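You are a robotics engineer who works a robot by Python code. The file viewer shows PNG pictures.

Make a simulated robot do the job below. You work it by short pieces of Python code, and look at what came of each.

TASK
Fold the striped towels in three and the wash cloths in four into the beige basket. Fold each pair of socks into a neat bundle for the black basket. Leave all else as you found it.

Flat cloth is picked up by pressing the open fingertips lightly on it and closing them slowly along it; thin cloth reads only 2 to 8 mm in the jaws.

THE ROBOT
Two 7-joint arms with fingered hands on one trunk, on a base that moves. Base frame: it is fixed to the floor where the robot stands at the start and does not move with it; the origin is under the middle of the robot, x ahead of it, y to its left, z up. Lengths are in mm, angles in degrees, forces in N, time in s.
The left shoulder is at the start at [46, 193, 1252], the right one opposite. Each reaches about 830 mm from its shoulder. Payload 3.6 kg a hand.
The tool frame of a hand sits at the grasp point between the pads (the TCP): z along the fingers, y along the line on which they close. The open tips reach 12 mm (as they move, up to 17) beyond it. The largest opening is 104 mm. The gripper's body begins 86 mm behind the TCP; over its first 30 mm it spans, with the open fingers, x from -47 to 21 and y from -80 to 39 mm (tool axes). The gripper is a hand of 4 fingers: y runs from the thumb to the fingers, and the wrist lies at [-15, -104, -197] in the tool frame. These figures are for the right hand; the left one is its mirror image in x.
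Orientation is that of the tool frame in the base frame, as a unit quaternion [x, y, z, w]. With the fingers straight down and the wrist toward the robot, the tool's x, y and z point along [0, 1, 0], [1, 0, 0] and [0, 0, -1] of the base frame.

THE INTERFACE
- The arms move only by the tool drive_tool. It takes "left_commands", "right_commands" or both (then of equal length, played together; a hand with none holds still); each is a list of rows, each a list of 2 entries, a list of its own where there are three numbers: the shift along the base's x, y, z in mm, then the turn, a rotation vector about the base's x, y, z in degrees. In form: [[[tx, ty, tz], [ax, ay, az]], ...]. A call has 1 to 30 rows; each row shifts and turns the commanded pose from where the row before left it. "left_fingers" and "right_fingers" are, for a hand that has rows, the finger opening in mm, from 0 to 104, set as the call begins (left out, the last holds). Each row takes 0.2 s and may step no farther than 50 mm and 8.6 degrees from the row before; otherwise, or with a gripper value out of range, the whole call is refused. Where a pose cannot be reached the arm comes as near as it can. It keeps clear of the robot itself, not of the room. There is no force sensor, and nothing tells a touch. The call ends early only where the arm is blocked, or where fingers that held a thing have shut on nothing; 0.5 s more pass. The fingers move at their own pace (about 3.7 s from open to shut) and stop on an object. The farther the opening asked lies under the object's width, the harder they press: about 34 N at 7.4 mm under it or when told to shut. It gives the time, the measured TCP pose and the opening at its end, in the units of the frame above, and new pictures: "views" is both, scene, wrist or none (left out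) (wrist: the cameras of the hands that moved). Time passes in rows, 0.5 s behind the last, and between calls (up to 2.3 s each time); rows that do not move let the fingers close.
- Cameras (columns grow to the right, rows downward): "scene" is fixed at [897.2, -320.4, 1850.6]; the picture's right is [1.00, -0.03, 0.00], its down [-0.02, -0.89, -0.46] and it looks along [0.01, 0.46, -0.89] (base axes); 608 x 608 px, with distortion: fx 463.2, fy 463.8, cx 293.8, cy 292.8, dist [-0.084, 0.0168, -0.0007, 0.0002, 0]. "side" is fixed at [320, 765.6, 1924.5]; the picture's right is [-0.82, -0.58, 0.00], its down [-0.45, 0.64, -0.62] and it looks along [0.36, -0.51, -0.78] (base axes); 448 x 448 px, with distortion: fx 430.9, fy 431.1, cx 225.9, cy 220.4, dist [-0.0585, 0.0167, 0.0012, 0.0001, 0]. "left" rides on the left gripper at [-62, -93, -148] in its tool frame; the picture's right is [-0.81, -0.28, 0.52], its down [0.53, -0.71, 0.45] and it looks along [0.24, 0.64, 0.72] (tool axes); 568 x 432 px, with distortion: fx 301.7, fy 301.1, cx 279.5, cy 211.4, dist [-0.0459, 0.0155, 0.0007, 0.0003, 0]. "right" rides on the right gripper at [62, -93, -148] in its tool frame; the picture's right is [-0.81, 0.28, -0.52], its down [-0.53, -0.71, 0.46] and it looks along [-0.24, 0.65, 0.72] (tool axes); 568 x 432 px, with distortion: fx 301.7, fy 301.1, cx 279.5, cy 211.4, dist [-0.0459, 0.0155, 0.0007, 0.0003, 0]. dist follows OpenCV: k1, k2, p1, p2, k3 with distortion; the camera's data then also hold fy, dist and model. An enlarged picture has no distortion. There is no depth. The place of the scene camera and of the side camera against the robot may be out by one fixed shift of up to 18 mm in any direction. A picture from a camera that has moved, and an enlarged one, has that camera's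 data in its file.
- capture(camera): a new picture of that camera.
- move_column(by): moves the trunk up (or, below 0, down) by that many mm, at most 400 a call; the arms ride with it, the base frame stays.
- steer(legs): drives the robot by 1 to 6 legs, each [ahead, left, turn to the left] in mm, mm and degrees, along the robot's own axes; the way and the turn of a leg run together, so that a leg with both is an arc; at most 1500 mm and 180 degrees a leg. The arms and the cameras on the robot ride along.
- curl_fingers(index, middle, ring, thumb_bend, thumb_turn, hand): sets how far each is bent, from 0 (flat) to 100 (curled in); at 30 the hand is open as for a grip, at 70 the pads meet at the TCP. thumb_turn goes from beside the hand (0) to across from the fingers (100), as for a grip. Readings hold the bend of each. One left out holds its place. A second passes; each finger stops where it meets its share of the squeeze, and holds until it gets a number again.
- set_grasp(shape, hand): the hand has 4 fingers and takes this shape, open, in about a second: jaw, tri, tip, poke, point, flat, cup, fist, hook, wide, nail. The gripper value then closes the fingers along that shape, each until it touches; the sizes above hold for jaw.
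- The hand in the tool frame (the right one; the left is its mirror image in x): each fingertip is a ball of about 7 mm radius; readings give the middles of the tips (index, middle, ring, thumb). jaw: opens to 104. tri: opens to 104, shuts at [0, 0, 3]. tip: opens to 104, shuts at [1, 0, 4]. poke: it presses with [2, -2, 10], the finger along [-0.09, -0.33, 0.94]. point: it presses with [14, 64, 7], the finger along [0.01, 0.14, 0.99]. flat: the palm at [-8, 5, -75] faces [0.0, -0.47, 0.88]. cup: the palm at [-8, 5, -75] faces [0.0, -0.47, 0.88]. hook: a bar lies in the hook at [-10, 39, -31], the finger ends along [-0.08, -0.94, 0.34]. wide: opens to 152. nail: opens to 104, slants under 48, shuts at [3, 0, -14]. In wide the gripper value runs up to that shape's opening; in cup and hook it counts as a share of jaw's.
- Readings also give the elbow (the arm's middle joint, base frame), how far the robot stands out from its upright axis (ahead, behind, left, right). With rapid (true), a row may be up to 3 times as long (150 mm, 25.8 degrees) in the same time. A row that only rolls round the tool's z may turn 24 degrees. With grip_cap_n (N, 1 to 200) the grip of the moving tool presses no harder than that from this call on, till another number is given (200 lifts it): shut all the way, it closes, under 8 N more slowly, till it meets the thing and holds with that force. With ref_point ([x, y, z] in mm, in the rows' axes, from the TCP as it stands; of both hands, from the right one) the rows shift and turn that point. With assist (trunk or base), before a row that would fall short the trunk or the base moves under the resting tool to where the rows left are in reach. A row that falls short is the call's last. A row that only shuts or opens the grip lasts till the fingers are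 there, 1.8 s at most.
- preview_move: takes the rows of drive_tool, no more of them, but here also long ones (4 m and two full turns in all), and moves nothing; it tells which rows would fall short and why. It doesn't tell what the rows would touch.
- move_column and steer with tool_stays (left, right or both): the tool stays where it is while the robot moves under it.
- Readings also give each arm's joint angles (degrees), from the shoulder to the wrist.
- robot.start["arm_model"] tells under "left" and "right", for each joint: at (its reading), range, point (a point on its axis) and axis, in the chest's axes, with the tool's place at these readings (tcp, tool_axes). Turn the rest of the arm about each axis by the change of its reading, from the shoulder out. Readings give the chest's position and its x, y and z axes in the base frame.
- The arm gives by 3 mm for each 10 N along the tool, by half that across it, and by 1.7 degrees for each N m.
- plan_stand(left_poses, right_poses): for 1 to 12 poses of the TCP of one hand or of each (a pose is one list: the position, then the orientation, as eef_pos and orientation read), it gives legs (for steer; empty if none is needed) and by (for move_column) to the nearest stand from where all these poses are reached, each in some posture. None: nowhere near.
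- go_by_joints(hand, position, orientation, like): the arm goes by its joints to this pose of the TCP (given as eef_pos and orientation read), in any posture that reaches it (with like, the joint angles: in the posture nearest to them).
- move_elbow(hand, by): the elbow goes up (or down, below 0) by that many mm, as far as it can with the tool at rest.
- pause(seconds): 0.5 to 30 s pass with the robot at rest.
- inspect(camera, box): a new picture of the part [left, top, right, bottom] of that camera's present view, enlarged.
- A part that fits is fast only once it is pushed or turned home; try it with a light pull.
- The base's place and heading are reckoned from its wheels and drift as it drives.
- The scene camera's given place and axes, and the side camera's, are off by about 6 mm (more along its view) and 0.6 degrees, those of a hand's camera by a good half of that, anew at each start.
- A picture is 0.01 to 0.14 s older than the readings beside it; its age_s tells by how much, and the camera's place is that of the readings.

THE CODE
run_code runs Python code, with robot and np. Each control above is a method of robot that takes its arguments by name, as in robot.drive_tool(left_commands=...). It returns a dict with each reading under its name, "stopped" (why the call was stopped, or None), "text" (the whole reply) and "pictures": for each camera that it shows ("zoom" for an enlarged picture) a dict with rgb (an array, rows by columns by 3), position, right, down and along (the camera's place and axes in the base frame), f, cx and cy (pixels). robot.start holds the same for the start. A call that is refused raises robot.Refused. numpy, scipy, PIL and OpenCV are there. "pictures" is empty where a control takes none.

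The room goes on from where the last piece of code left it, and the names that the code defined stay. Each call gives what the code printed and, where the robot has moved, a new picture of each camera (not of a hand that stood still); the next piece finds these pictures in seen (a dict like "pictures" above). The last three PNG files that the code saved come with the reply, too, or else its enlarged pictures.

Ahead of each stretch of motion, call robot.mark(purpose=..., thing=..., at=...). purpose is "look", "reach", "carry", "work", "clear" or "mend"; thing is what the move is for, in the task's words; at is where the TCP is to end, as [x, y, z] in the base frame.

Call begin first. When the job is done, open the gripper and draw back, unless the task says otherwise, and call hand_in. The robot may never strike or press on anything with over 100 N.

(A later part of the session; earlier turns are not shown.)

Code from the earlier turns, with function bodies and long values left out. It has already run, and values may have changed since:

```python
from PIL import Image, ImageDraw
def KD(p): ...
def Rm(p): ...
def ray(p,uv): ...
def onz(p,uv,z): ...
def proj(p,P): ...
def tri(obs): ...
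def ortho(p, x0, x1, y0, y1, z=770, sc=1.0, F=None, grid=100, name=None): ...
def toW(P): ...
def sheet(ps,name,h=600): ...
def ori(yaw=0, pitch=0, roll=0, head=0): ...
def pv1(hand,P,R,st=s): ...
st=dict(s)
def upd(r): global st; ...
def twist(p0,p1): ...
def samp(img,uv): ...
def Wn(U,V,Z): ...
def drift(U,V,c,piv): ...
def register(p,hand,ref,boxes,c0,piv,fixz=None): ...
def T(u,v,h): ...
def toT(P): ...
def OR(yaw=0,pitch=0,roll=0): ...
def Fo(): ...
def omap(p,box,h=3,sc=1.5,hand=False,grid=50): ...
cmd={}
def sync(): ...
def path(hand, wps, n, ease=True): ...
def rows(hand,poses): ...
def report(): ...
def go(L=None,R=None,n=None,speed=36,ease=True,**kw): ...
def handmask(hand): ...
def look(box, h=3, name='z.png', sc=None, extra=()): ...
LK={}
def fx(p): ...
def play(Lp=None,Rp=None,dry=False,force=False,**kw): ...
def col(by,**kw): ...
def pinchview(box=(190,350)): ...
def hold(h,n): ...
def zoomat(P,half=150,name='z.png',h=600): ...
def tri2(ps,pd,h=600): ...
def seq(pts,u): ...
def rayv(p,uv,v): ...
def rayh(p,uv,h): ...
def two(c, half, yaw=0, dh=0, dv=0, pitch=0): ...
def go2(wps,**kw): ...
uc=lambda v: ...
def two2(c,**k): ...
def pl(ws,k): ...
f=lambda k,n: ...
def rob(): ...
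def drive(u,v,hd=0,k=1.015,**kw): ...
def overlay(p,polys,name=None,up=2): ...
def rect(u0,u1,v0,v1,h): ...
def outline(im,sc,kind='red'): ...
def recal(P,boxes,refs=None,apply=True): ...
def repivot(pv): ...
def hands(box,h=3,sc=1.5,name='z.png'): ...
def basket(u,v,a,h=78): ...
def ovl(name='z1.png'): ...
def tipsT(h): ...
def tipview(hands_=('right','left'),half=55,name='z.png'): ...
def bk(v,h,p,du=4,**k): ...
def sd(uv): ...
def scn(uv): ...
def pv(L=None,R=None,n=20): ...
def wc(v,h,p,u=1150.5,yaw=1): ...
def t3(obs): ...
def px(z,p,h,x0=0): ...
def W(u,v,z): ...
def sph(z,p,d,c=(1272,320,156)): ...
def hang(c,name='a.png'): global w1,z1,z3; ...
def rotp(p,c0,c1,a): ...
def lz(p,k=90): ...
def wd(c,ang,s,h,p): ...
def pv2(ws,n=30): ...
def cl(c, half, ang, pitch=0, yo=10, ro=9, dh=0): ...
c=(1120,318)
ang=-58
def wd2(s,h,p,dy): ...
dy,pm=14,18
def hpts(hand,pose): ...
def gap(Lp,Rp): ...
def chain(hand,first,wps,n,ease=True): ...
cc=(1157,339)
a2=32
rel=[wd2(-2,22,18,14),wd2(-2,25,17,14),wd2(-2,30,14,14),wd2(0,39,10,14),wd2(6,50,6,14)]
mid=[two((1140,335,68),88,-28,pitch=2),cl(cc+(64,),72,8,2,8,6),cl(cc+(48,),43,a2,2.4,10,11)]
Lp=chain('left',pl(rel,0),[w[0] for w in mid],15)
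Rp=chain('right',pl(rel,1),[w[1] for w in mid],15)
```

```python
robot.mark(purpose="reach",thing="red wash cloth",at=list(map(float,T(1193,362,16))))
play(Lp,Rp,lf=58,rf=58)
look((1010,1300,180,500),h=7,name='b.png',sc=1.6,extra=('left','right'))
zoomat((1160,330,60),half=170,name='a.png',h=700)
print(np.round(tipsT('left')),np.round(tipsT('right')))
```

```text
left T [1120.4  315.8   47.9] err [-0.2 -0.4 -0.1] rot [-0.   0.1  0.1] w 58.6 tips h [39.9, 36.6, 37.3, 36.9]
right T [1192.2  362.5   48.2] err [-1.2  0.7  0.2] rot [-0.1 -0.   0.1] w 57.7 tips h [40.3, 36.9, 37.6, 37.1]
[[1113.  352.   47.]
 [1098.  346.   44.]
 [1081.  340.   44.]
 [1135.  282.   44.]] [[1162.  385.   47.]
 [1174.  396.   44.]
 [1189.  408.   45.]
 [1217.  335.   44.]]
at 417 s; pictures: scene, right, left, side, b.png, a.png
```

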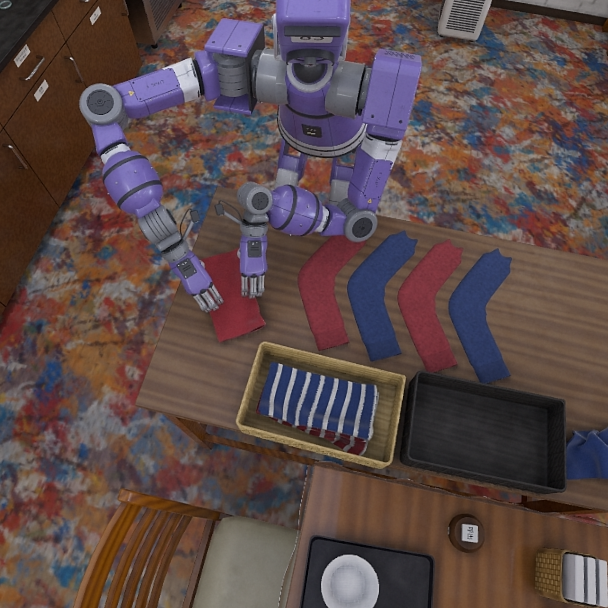

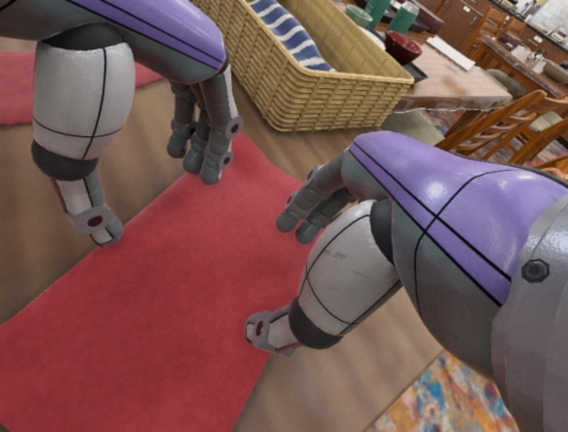

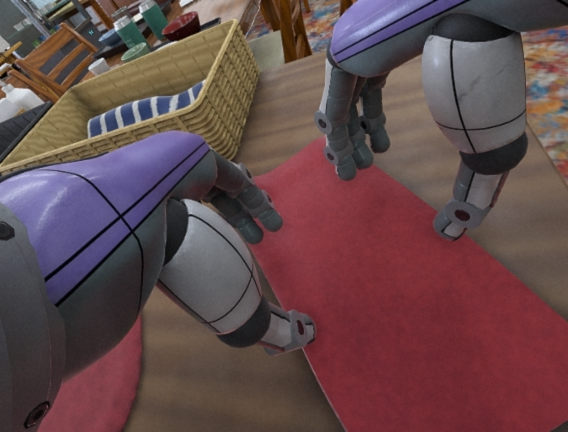

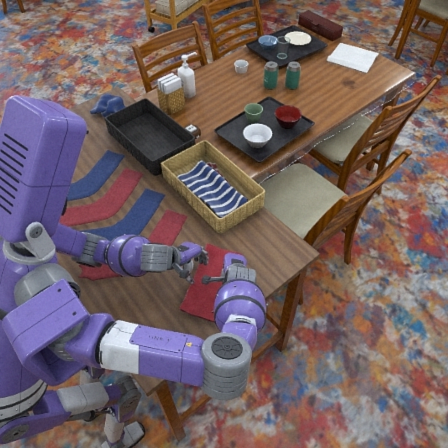

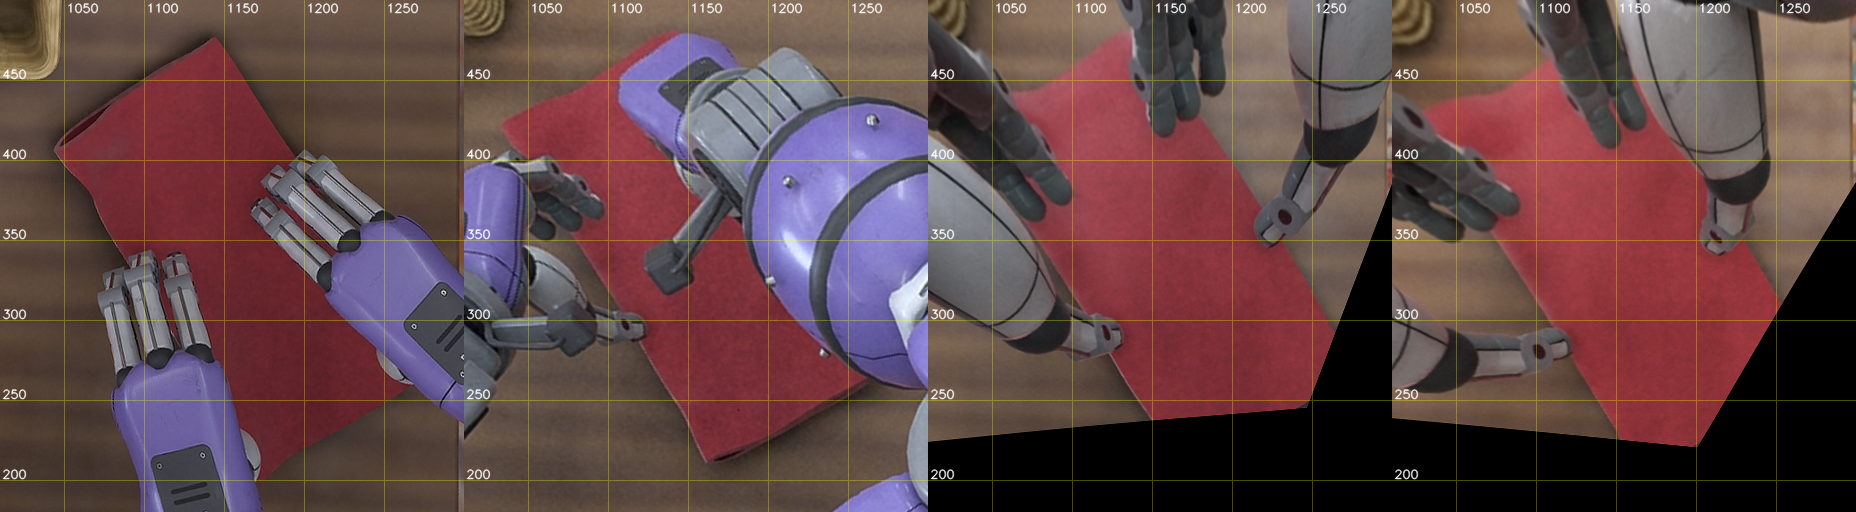

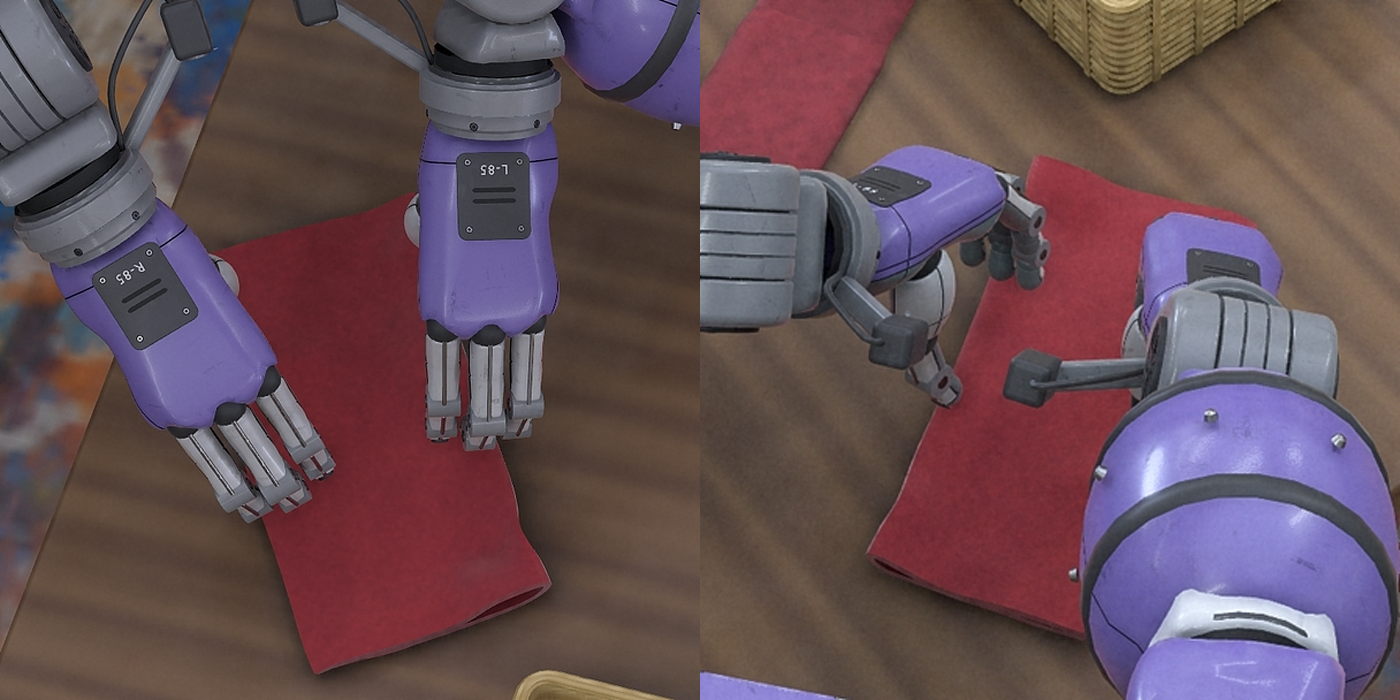

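```python
cc=(1155.8-0.518*1.3,341.3+0.855*1.3);a2=31.2
go2([cl(cc+(15.4,),42,a2,2,10,10)],n=4)
robot.mark(purpose="work",thing="red wash cloth",at=list(map(float,T(1191,364,15))))
ws=[cl(cc+(15.4-0.7*f(k,3),),42,a2,2,10,10) for k in range(1,13)]
play(pl(ws,0),pl(ws,1),lf=0,rf=0)
look((1010,1300,180,500),h=7,name='b.png',sc=1.6,extra=('left','right'))
zoomat((1160,340,20),half=120,name='a.png',h=700)
print(st['left_fingertips'],st['right_fingertips'])
```

```text
left T [1119.2  320.1   17.4] err [ 0.  -0.5  2. ] rot [-0.2  0.3  0.2] w 58.3 tips h [9.2, 6.6, 7.0, 6.5]
right T [1189.9  364.5   17.5] err [-1.1  0.3  2.1] rot [-0.2  0.2  0.1] w 57.7 tips h [9.2, 6.2, 7.2, 6.7]
left T [1119.6  320.5   18.4] err [ 0.4 -0.2  3.7] rot [-0.2  0.2  0.1] w 0.0 tips h [8.2, 6.8, 4.9, 8.0]
right T [1188.8  365.2   18.5] err [-2.2  1.   3.8] rot [-0.3  0.1  0.1] w 0.0 tips h [7.5, 4.8, 7.1, 7.8]
[[-7.2, 6.8, 4.8], [11.1, 7.5, 3.0], [27.9, -1.8, 1.5], [-0.2, -10.8, 3.1]] [[7.6, 4.6, 5.5], [-11.3, 5.0, 5.1], [-27.5, 0.5, -0.2], [1.0, -15.5, 3.3]]
at 423 s; pictures: scene, right, left, side, b.png, a.png
```

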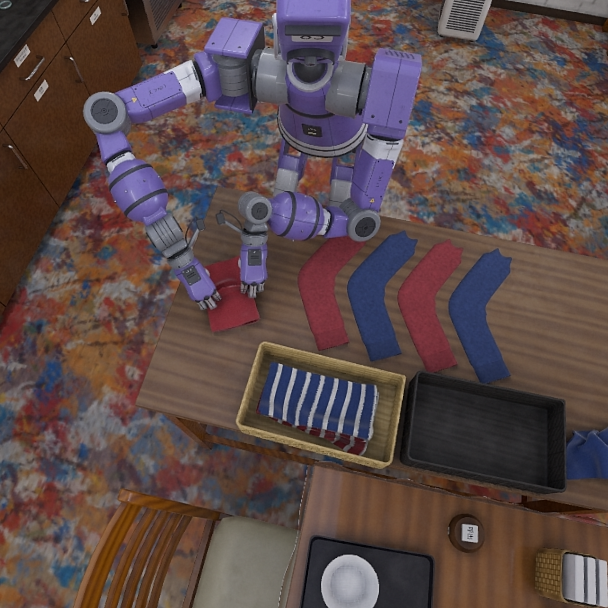

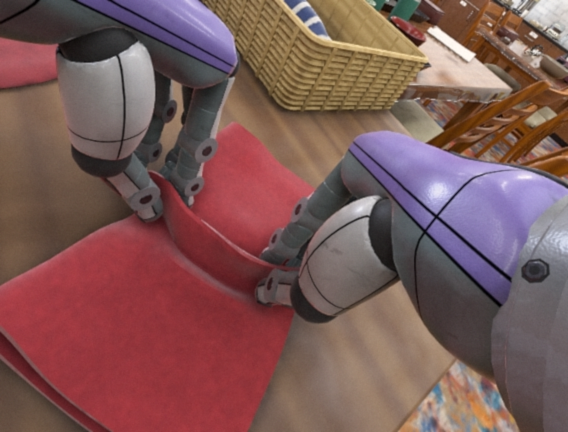

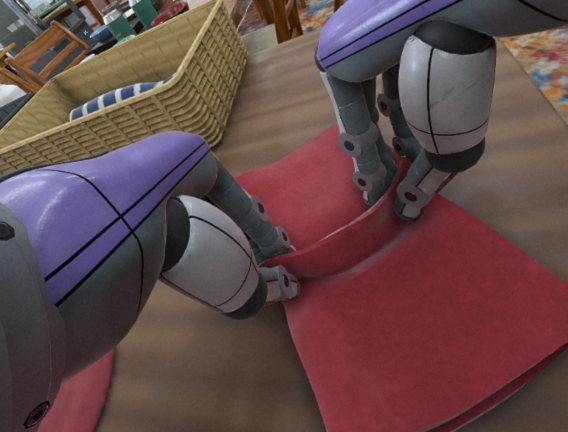

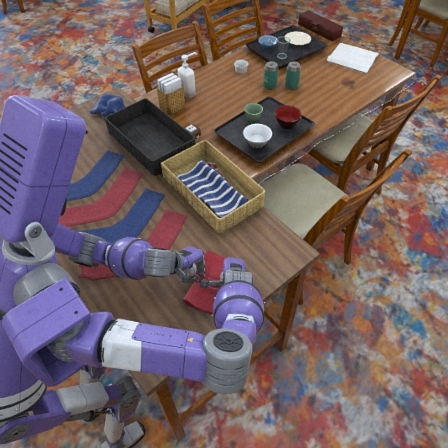

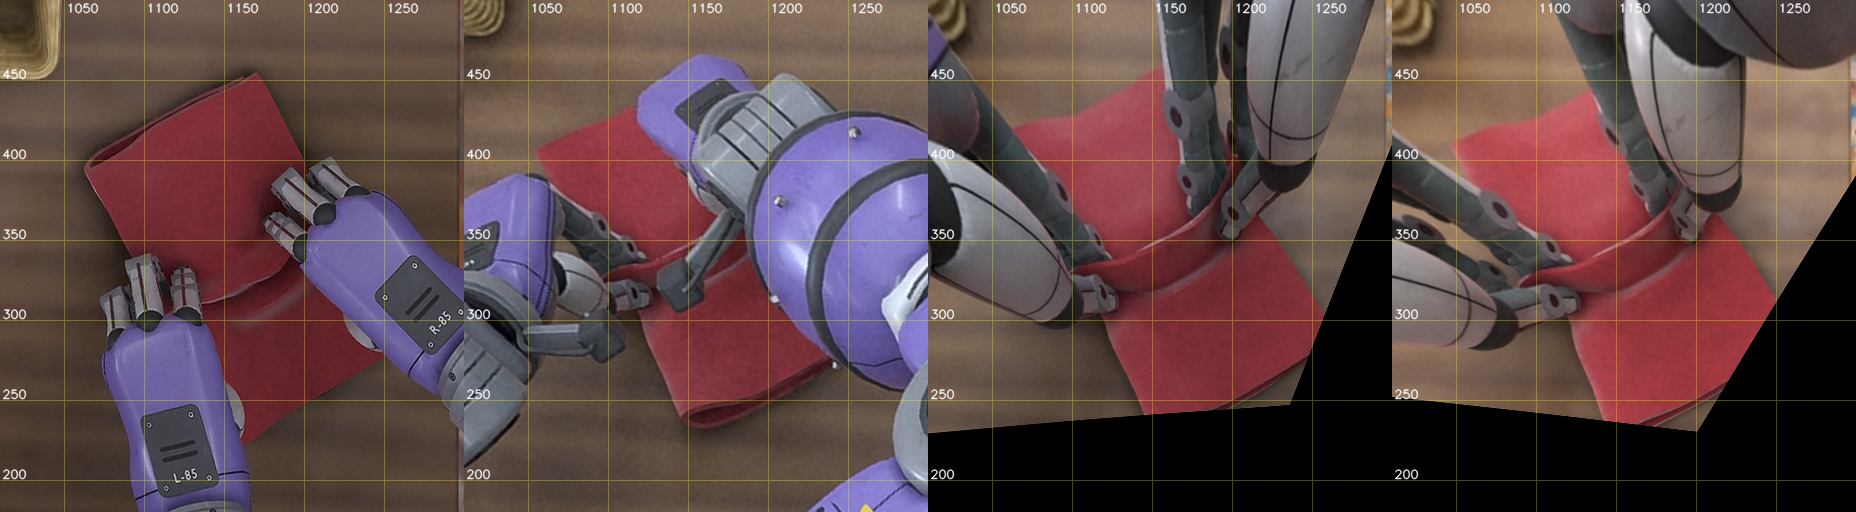

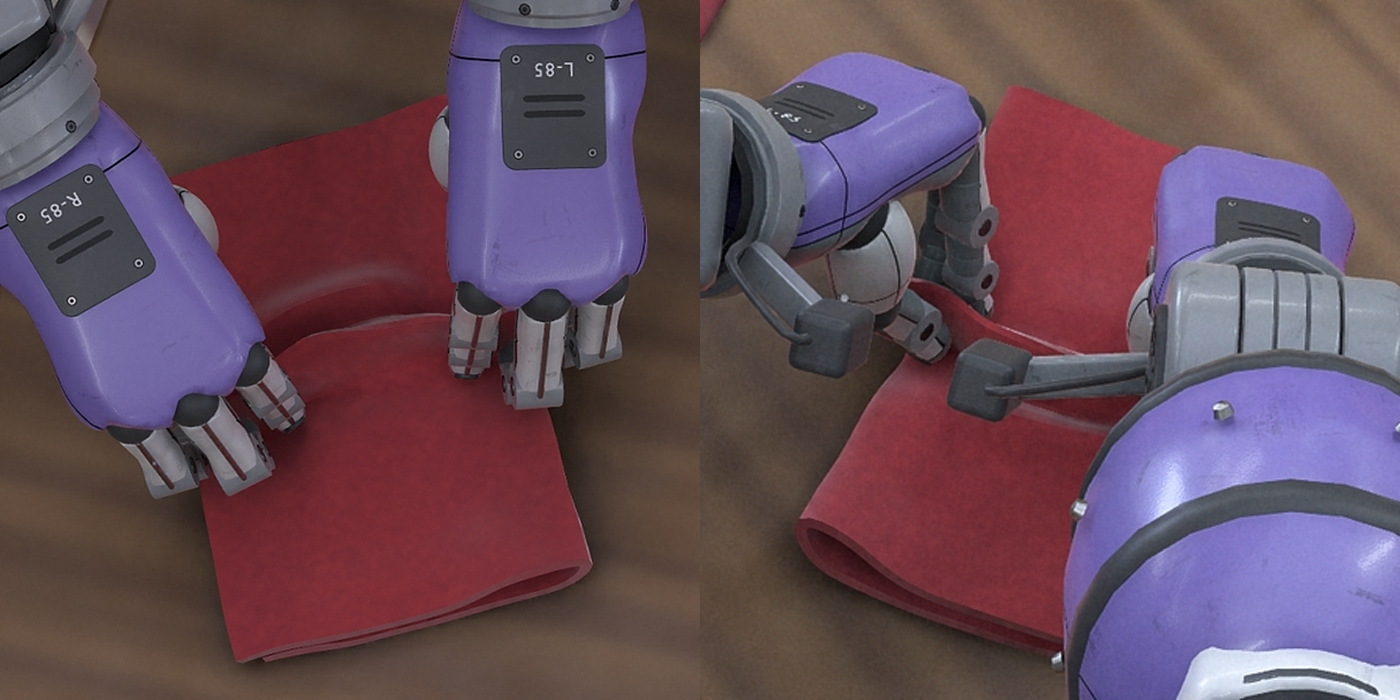

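```python
report(); print(st.keys())
Image.fromarray(robot.capture(camera='scene')['pictures']['scene']['rgb']).resize((1000,1000)).save('z0.png')
zoomat((1155,342,20),200,'z.png')
pinchview()
```

```text
left T [1119.6  320.5   18.4] err [ 0.4 -0.2  3.7] rot [-0.2  0.2  0.1] w 0.0 tips h [8.2, 6.8, 4.9, 8.0]
right T [1188.8  365.2   18.5] err [-2.2  1.   3.8] rot [-0.3  0.1  0.1] w 0.0 tips h [7.5, 4.8, 7.1, 7.8]
dict_keys(['stopped', 'text', 't', 'left_eef_pos', 'left_orientation', 'left_grip_width', 'left_shape', 'left_bend', 'left_fingertips', 'left_joint angles', 'left_elbow', 'right_eef_pos', 'right_orientation', 'right_grip_width', 'right_shape', 'right_bend', 'right_fingertips', 'right_joint angles', 'right_elbow', 'trunk travel left (down, up)', 'robot x, y, heading', 'stands out', 'chest position', 'chest axes', 'pictures', 'arm_model', 'cut short', "left joints allow a turn about the tool's z of", "right joints allow a turn about the tool's z of", 'right hand out of reach, approached as far as the arm can', 'stopped in leg 1'])
at 423 s; pictures: z0.png, z.png, z1.png
```

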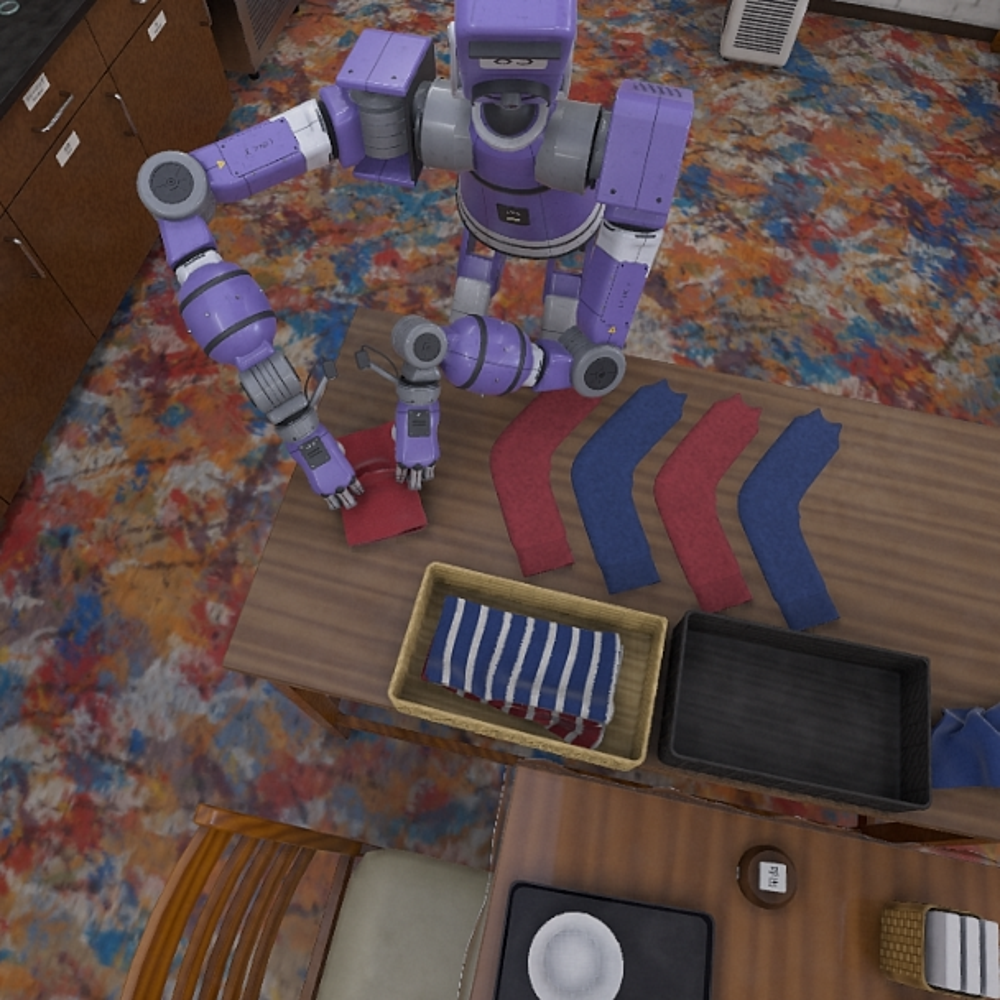

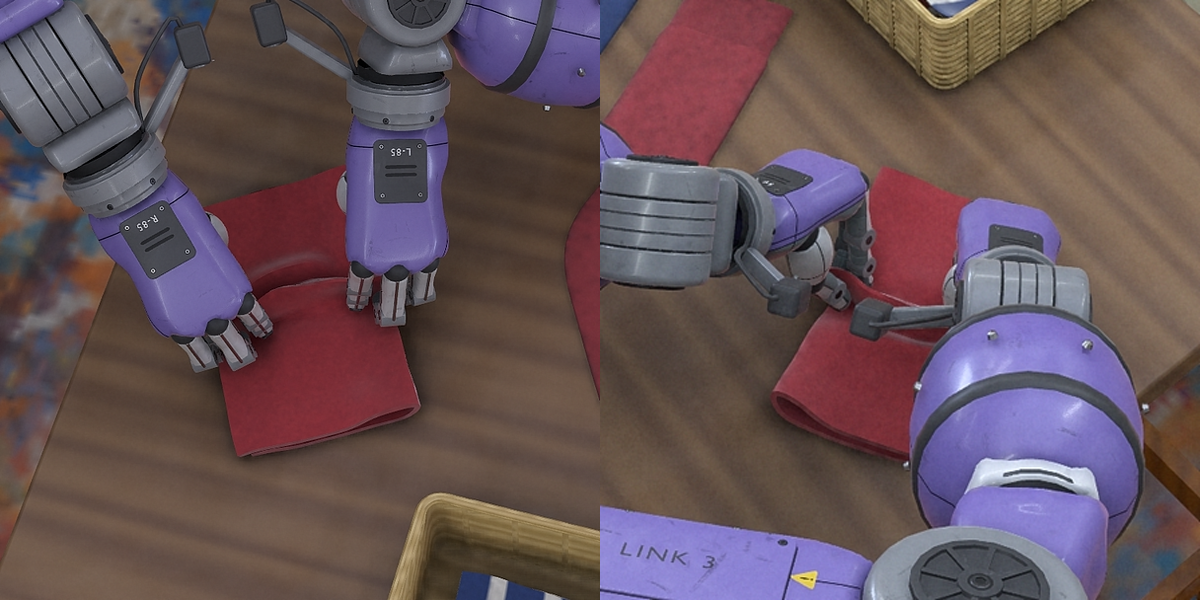

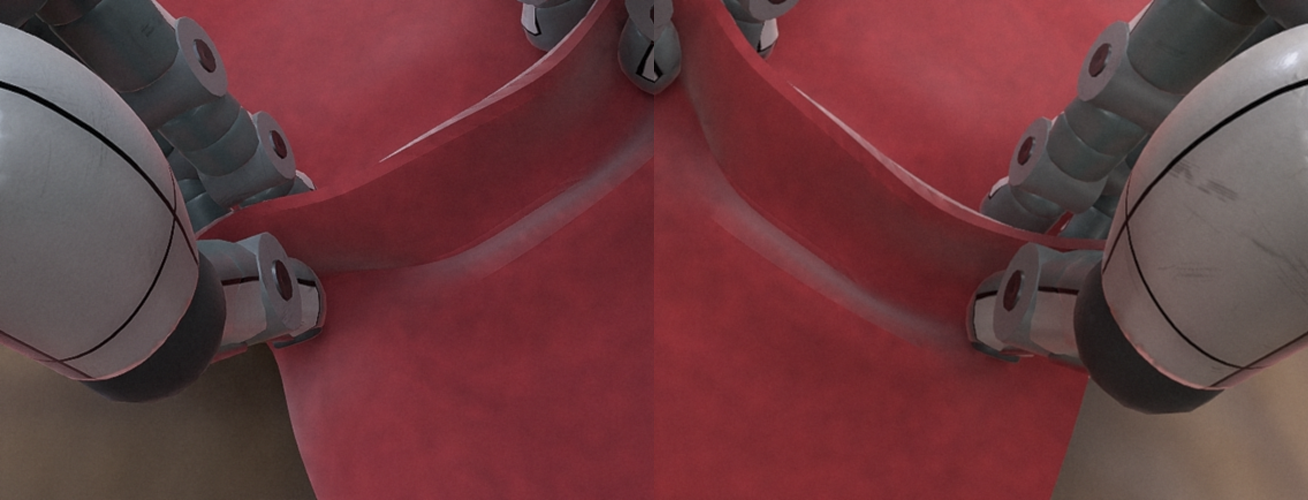

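```python
c0=np.array(cc)
ws=[cl(cc+(45,),44,31.2,2,10,10),cl((c0[0]-4,c0[1]+4,130),45,28,2,10,10),cl((c0[0]-45,c0[1]+45,205),45,10,4,10,10)]
Lp=path('left',[w[0] for w in ws],16);Rp=path('right',[w[1] for w in ws],16)
print(gap(Lp,Rp))
play(Lp,Rp,dry=True)
# preview of the rest from this stand
rest=[cl((1000,520,215),45,-2.7,12,10,10),cl((942,635,190),45,-2.7,20,10,10),cl((942,635,155),45,-2.7,20,10,10),cl((940,600,130),45,-2.7,14,10,10),cl((938,565,92),45,-2.7,6,10,10),cl((937,535,58),45,-2.7,0,10,10)]
pv2(ws+rest)
```

```text
[8, 9, 11, 12, 12, 13, 13, 14, 17, 17, 17, 16, 15, 15, 15, 15]
every row is in reach
every row is in reach
at 423 s; pictures: scene, side
```

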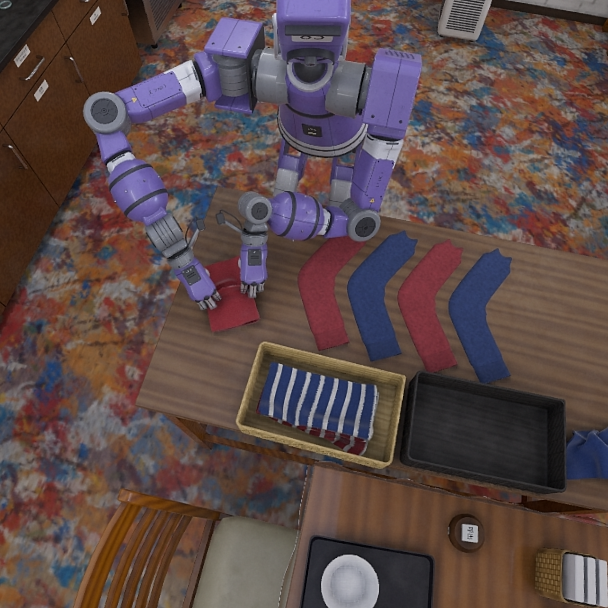

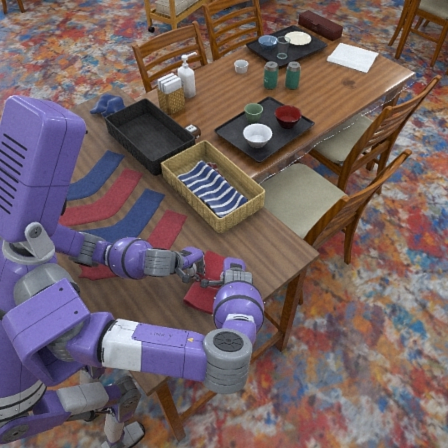

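```python
robot.mark(purpose='carry',thing='red wash cloth, folded in four',at=T(c0[0]-45,c0[1]+45,205).tolist())
play(Lp,Rp)
zoomat((c0[0]-45,c0[1]+45,150),150,'z.png')
sheet([robot.capture(camera=h)['pictures'][h] for h in ('left','right')],'z1.png',h=600)
```

```text
left T [1068.   378.7  205.1] err [ 2.2 -0.9  0.1] rot [-0.1  0.2  0.2] w 0.0 tips h [195.1, 193.7, 191.6, 194.8]
right T [1151.   394.9  205.4] err [-3.4 -0.3  0.4] rot [ 0.1 -0.4 -0. ] w 0.0 tips h [194.7, 191.8, 193.7, 193.9]
at 428 s; pictures: scene, right, left, side, z.png, z1.png
```

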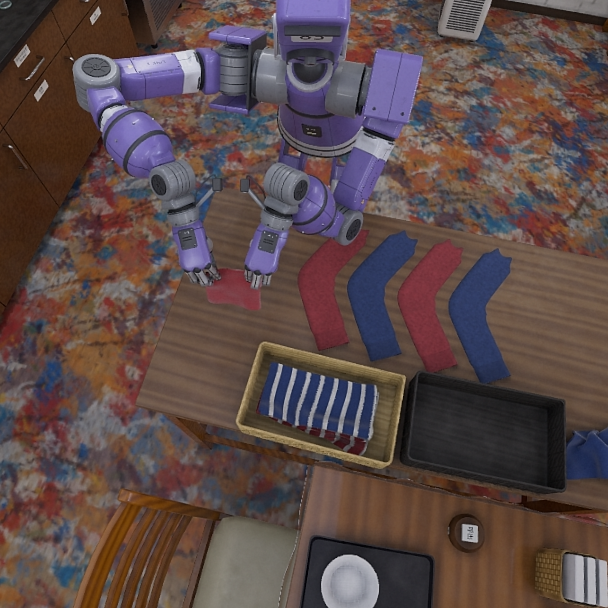

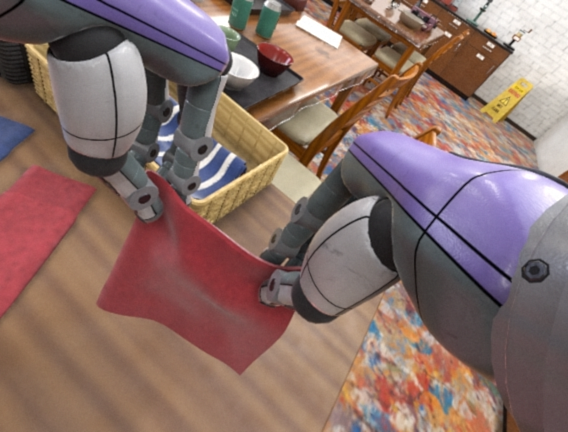

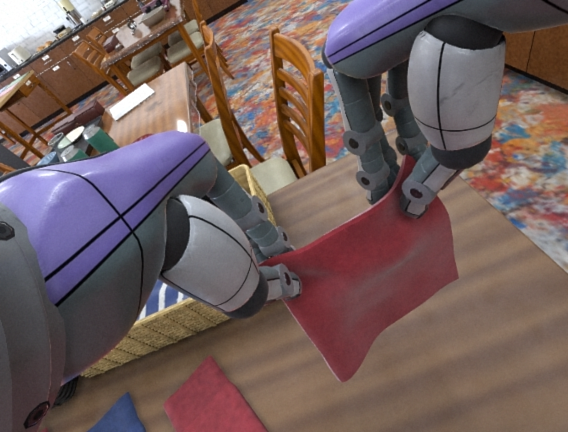

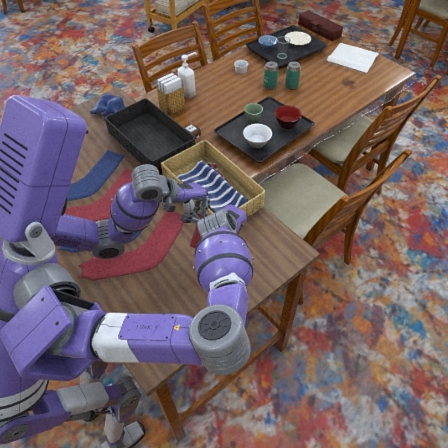

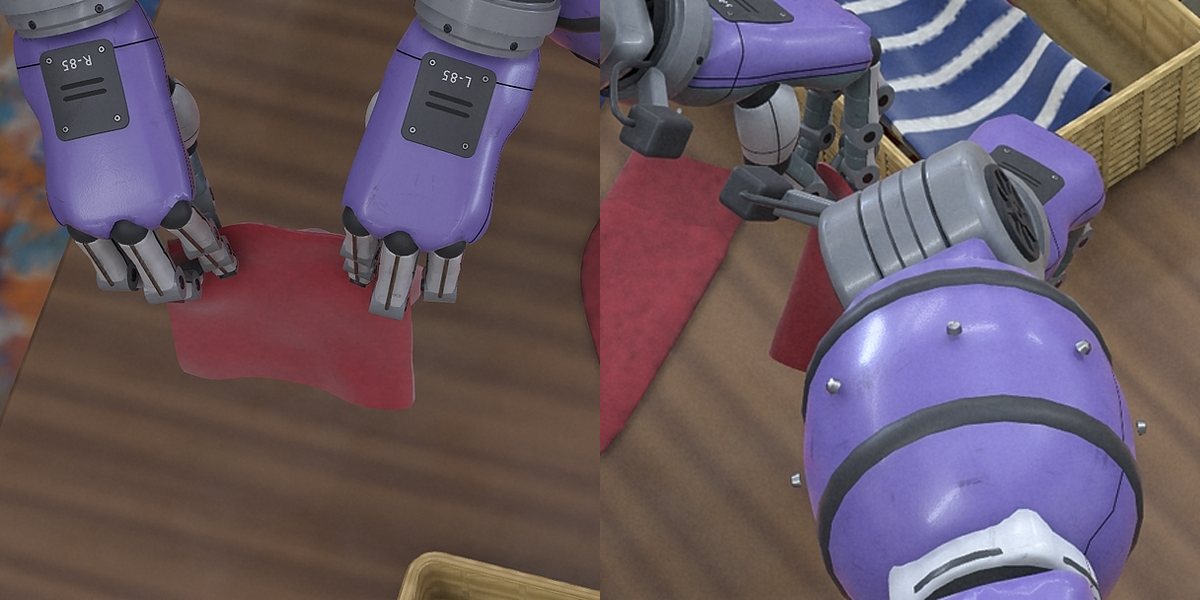

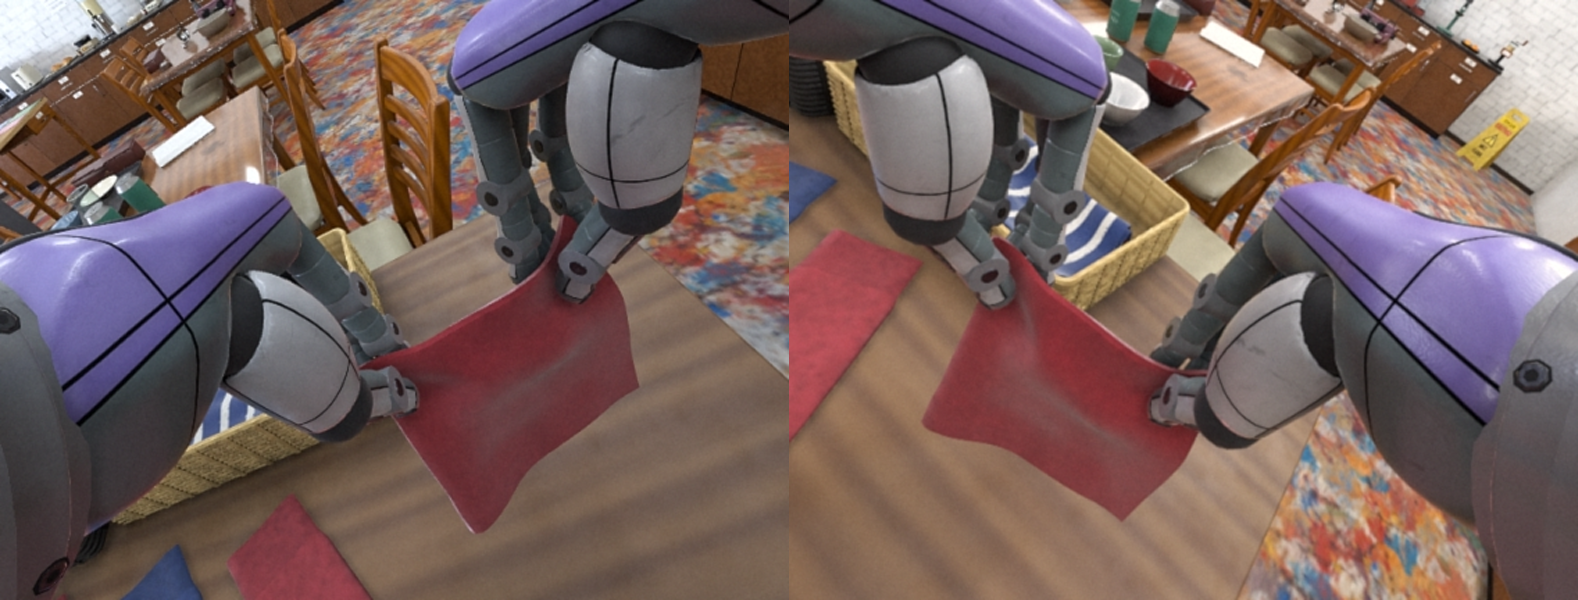

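```python
pL,pR=seen['left'],seen['right']
print(t3([(pL,(341,381)),(pR,(97,305))]), t3([(pL,(457,279)),(pR,(241,373))]))
z=LK['scene']
for p in [(180,372),(410,407),(290,382)]:
    print([rayh(fx(z),px(z,p,600),h) for h in (90,100,110)])
look((680,1060,460,700),h=40,name='z.png')
```

```text
(array([1062.7,  333.5,   98.7]), [0.7, 0.7]) (array([1181.6,  372.9,   91.5]), [0.8, 0.8])
[array([1179. ,  411.9,   90. ]), array([1175.9,  416.2,  100. ]), array([1172.8,  420.6,  110. ])]
[array([1054.1,  405.5,   90. ]), array([1052.3,  409.9,  100. ]), array([1050.4,  414.3,  110. ])]
[array([1120.1,  405. ,   90. ]), array([1117.6,  409.4,  100. ]), array([1115.1,  413.8,  110. ])]
at 428 s; pictures: z.png
```

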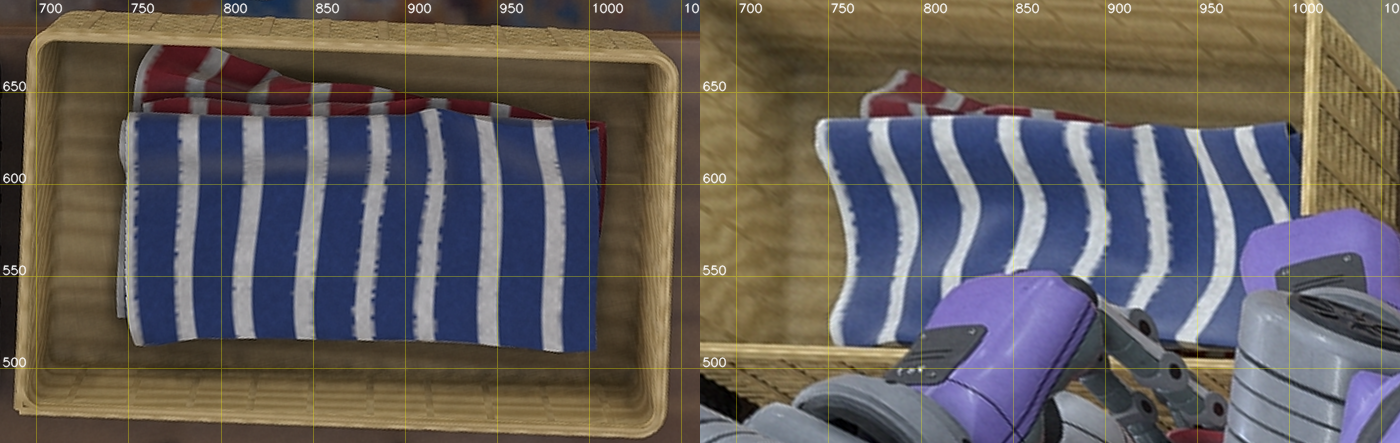

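```python
ws=[cl((1030,480,222),44,0,10,10,10),cl((942,600,205),44,-2.7,18,10,10)]
Lp=path('left',[w[0] for w in ws],12);Rp=path('right',[w[1] for w in ws],12)
print(gap(Lp,Rp))
robot.mark(purpose='carry',thing='red wash cloth into the beige basket',at=T(937,535,58).tolist())
play(Lp,Rp)
zoomat((942,600,130),150,'z.png')
```

```text
[14, 14, 14, 14, 14, 16, 17, 19, 21, 22, 24, 25]
left T [899.  601.6 204.8] err [ 1.  -0.5 -0.2] rot [ 0.1  0.2 -0. ] w 0.0 tips h [196.7, 195.4, 191.1, 191.8]
right T [982.7 597.3 204.7] err [-3.3 -0.6 -0.3] rot [0.3 0.  0.3] w 0.0 tips h [195.2, 191.6, 193.5, 191.0]
at 431 s; pictures: scene, right, left, side, z.png
```

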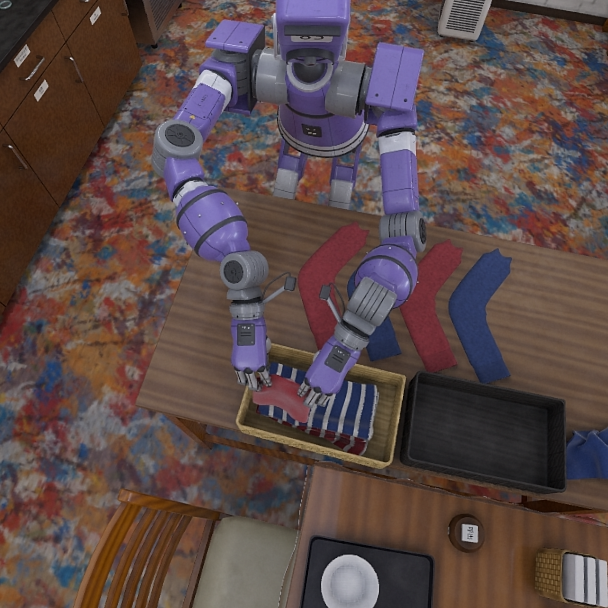

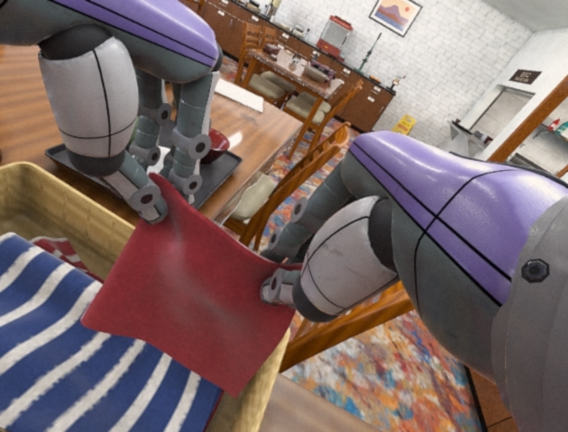

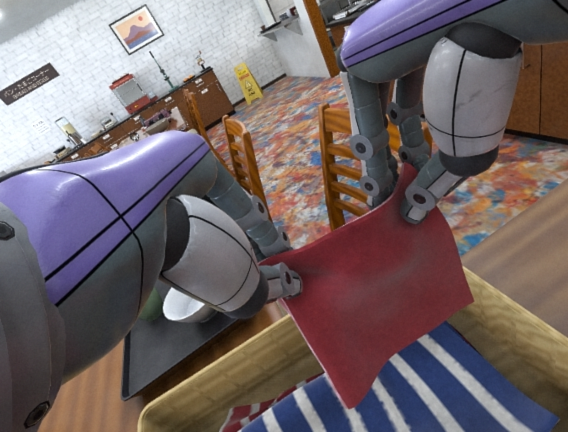

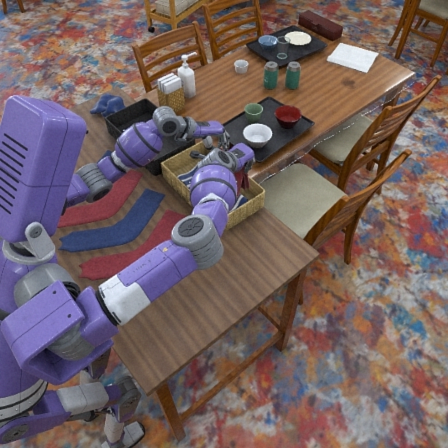

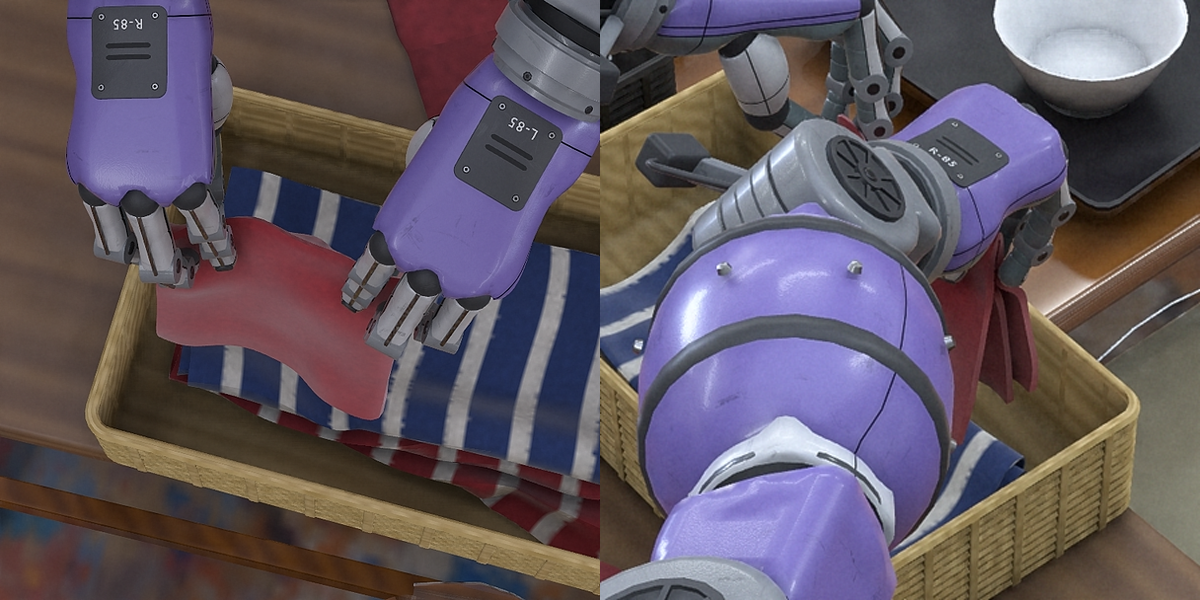

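```python
pL,pR=seen['left'],seen['right']
print(t3([(pL,(351,408)),(pR,(82,324))]), t3([(pL,(473,300)),(pR,(235,396))]))
z=LK['scene']
for p in [(158,337),(380,418),(270,358)]:
    print([rayh(fx(z),px(z,p,600),h) for h in (90,100,110)])
print(tri2((158,337),(1032,392)))
print(t3([(pL,(262,263)),(pR,(150,172))]))
```

```text
(array([887.1, 559.9, 103.7]), [0.1, 0.1]) (array([1005.8,  573.6,   97.6]), [0.2, 0.2])
[array([1012.3,  625.1,   90. ]), array([1010.9,  627.3,  100. ]), array([1009.5,  629.5,  110. ])]
[array([891.3, 640.8,  90. ]), array([891.1, 642.8, 100. ]), array([891. , 644.9, 110. ])]
[array([953. , 623.2,  90. ]), array([952.2, 625.4, 100. ]), array([951.4, 627.6, 110. ])]
(array([1009.9,  627.2,  102.4]), [1.0, 1.0])
(array([893.7, 586.3, 227.1]), [0.2, 0.2])
at 431 s; pictures: none, as the robot has not moved
```

```python
def bw(v,h,p,u0=929,half=44): return cl((u0+0.047*(v-582),v,h),half,-2.7,p,10,10)
wsA=[bw(611,174,20),bw(655,161,24),bw(658,148,24)]
wsB=[bw(628,149,24),bw(595,137,20),bw(567,110,14),bw(548,82,7),bw(536,60,1)]
Lp=chain('left',path('left',[w[0] for w in wsA],8),[w[0] for w in wsB],13);Rp=chain('right',path('right',[w[1] for w in wsA],8),[w[1] for w in wsB],13)
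print(gap(Lp,Rp)); ok=play(Lp,Rp,dry=True)
if ok:
    play(Lp,Rp)
    zoomat((935,580,50),130,'z.png')
```

```text
[25, 26, 26, 27, 28, 29, 29, 29, 29, 29, 29, 28, 27, 25, 23, 21, 19, 16, 14, 11, 10]
every row is in reach
left T [884.3 537.   59.9] err [ 1.4 -1.  -0.1] rot [-0.2  0.4  0.1] w 0.0 tips h [49.5, 48.1, 46.4, 49.9]
right T [967.4 534.   60.6] err [-3.4  0.1  0.6] rot [-0.3 -0.1  0.1] w 0.0 tips h [49.7, 44.9, 48.9, 50.4]
at 436 s; pictures: scene, right, left, side, z.png
```

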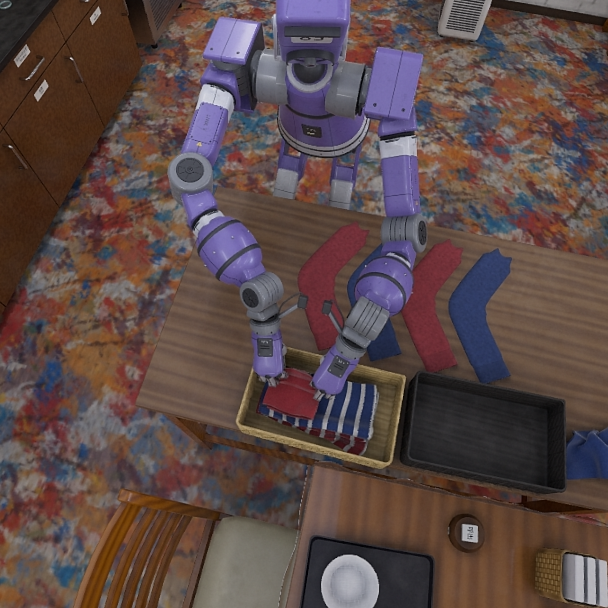

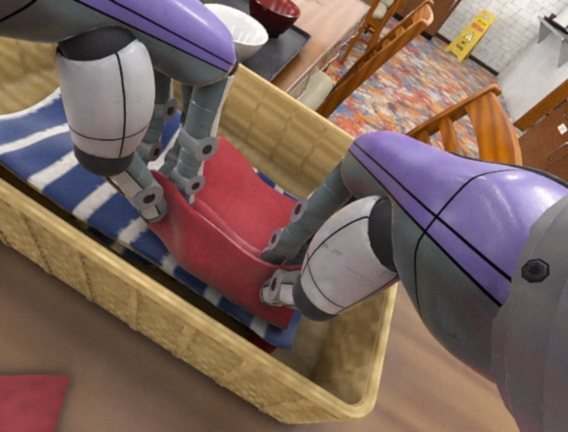

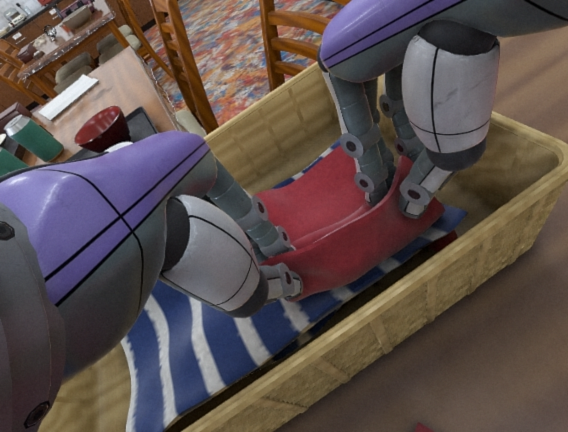

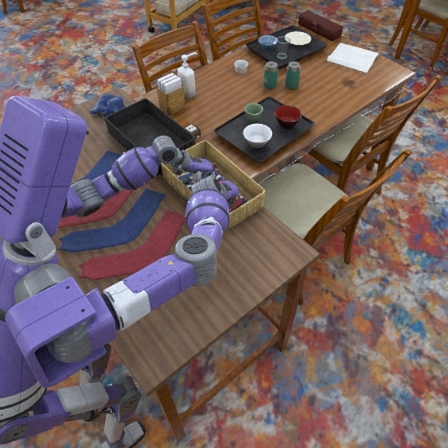

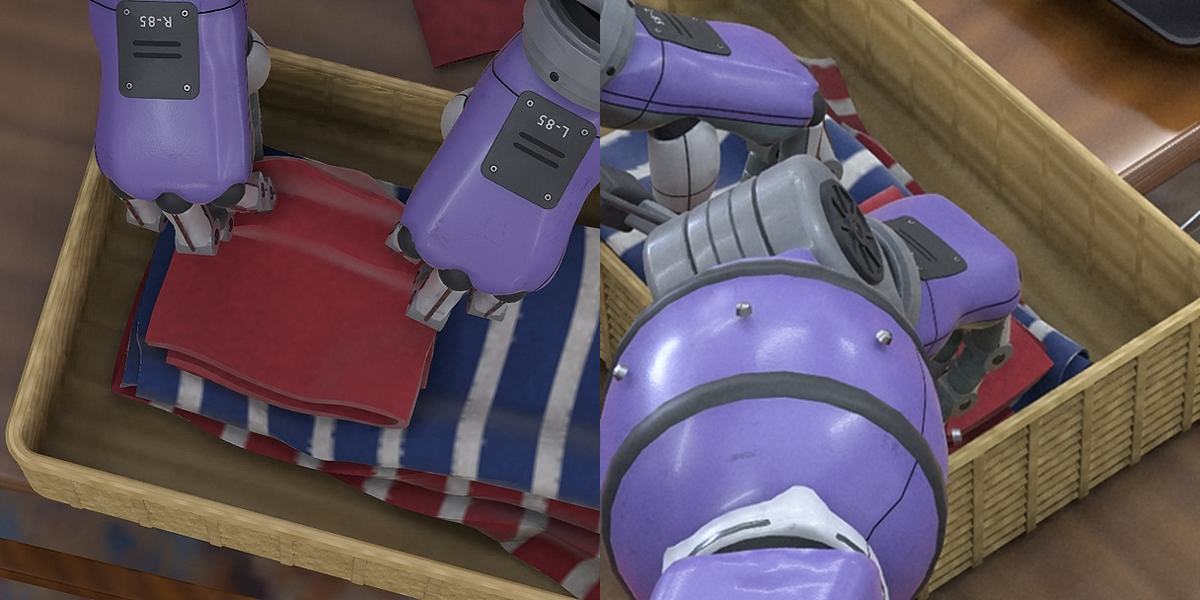

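```python
go2([bw(526,70,0)],n=3)
robot.mark(purpose='clear',thing='red wash cloth',at=T(925,480,190).tolist())
ws=[bw(525,76,0),bw(519,100,0,half=48),bw(500,150,0,half=60),two((925,440,190),100,0)]
Lp=hold('left',2)+path('left',[w[0] for w in ws],12);Rp=hold('right',2)+path('right',[w[1] for w in ws],12)
print(gap(Lp,Rp))
play(Lp,Rp,lf=34,rf=34)
zoomat((935,580,50),130,'z.png')
```

```text
left T [884.  527.5  69.4] err [ 1.6 -0.6 -0.6] rot [-0.1  0.1  0.1] w 0.0 tips h [58.8, 57.9, 56.0, 59.7]
right T [967.  524.3  70.5] err [-3.4  0.4  0.5] rot [-0.3 -0.3  0.2] w 0.0 tips h [59.6, 54.7, 58.7, 60.5]
[9, 9, 9, 12, 17, 23, 30, 40, 33, 28, 26, 26, 27, 28]
left T [824.5 439.4 189.7] err [-0.5 -0.6 -0.3] rot [ 0.1 -0.  -0. ] w 35.1 tips h [178.4, 178.9, 181.1, 179.4]
right T [1024.6  440.2  189.9] err [-0.4  0.2 -0.1] rot [ 0.1 -0.2 -0.2] w 36.5 tips h [179.0, 179.2, 182.5, 179.7]
at 442 s; pictures: scene, right, left, side, z.png
```

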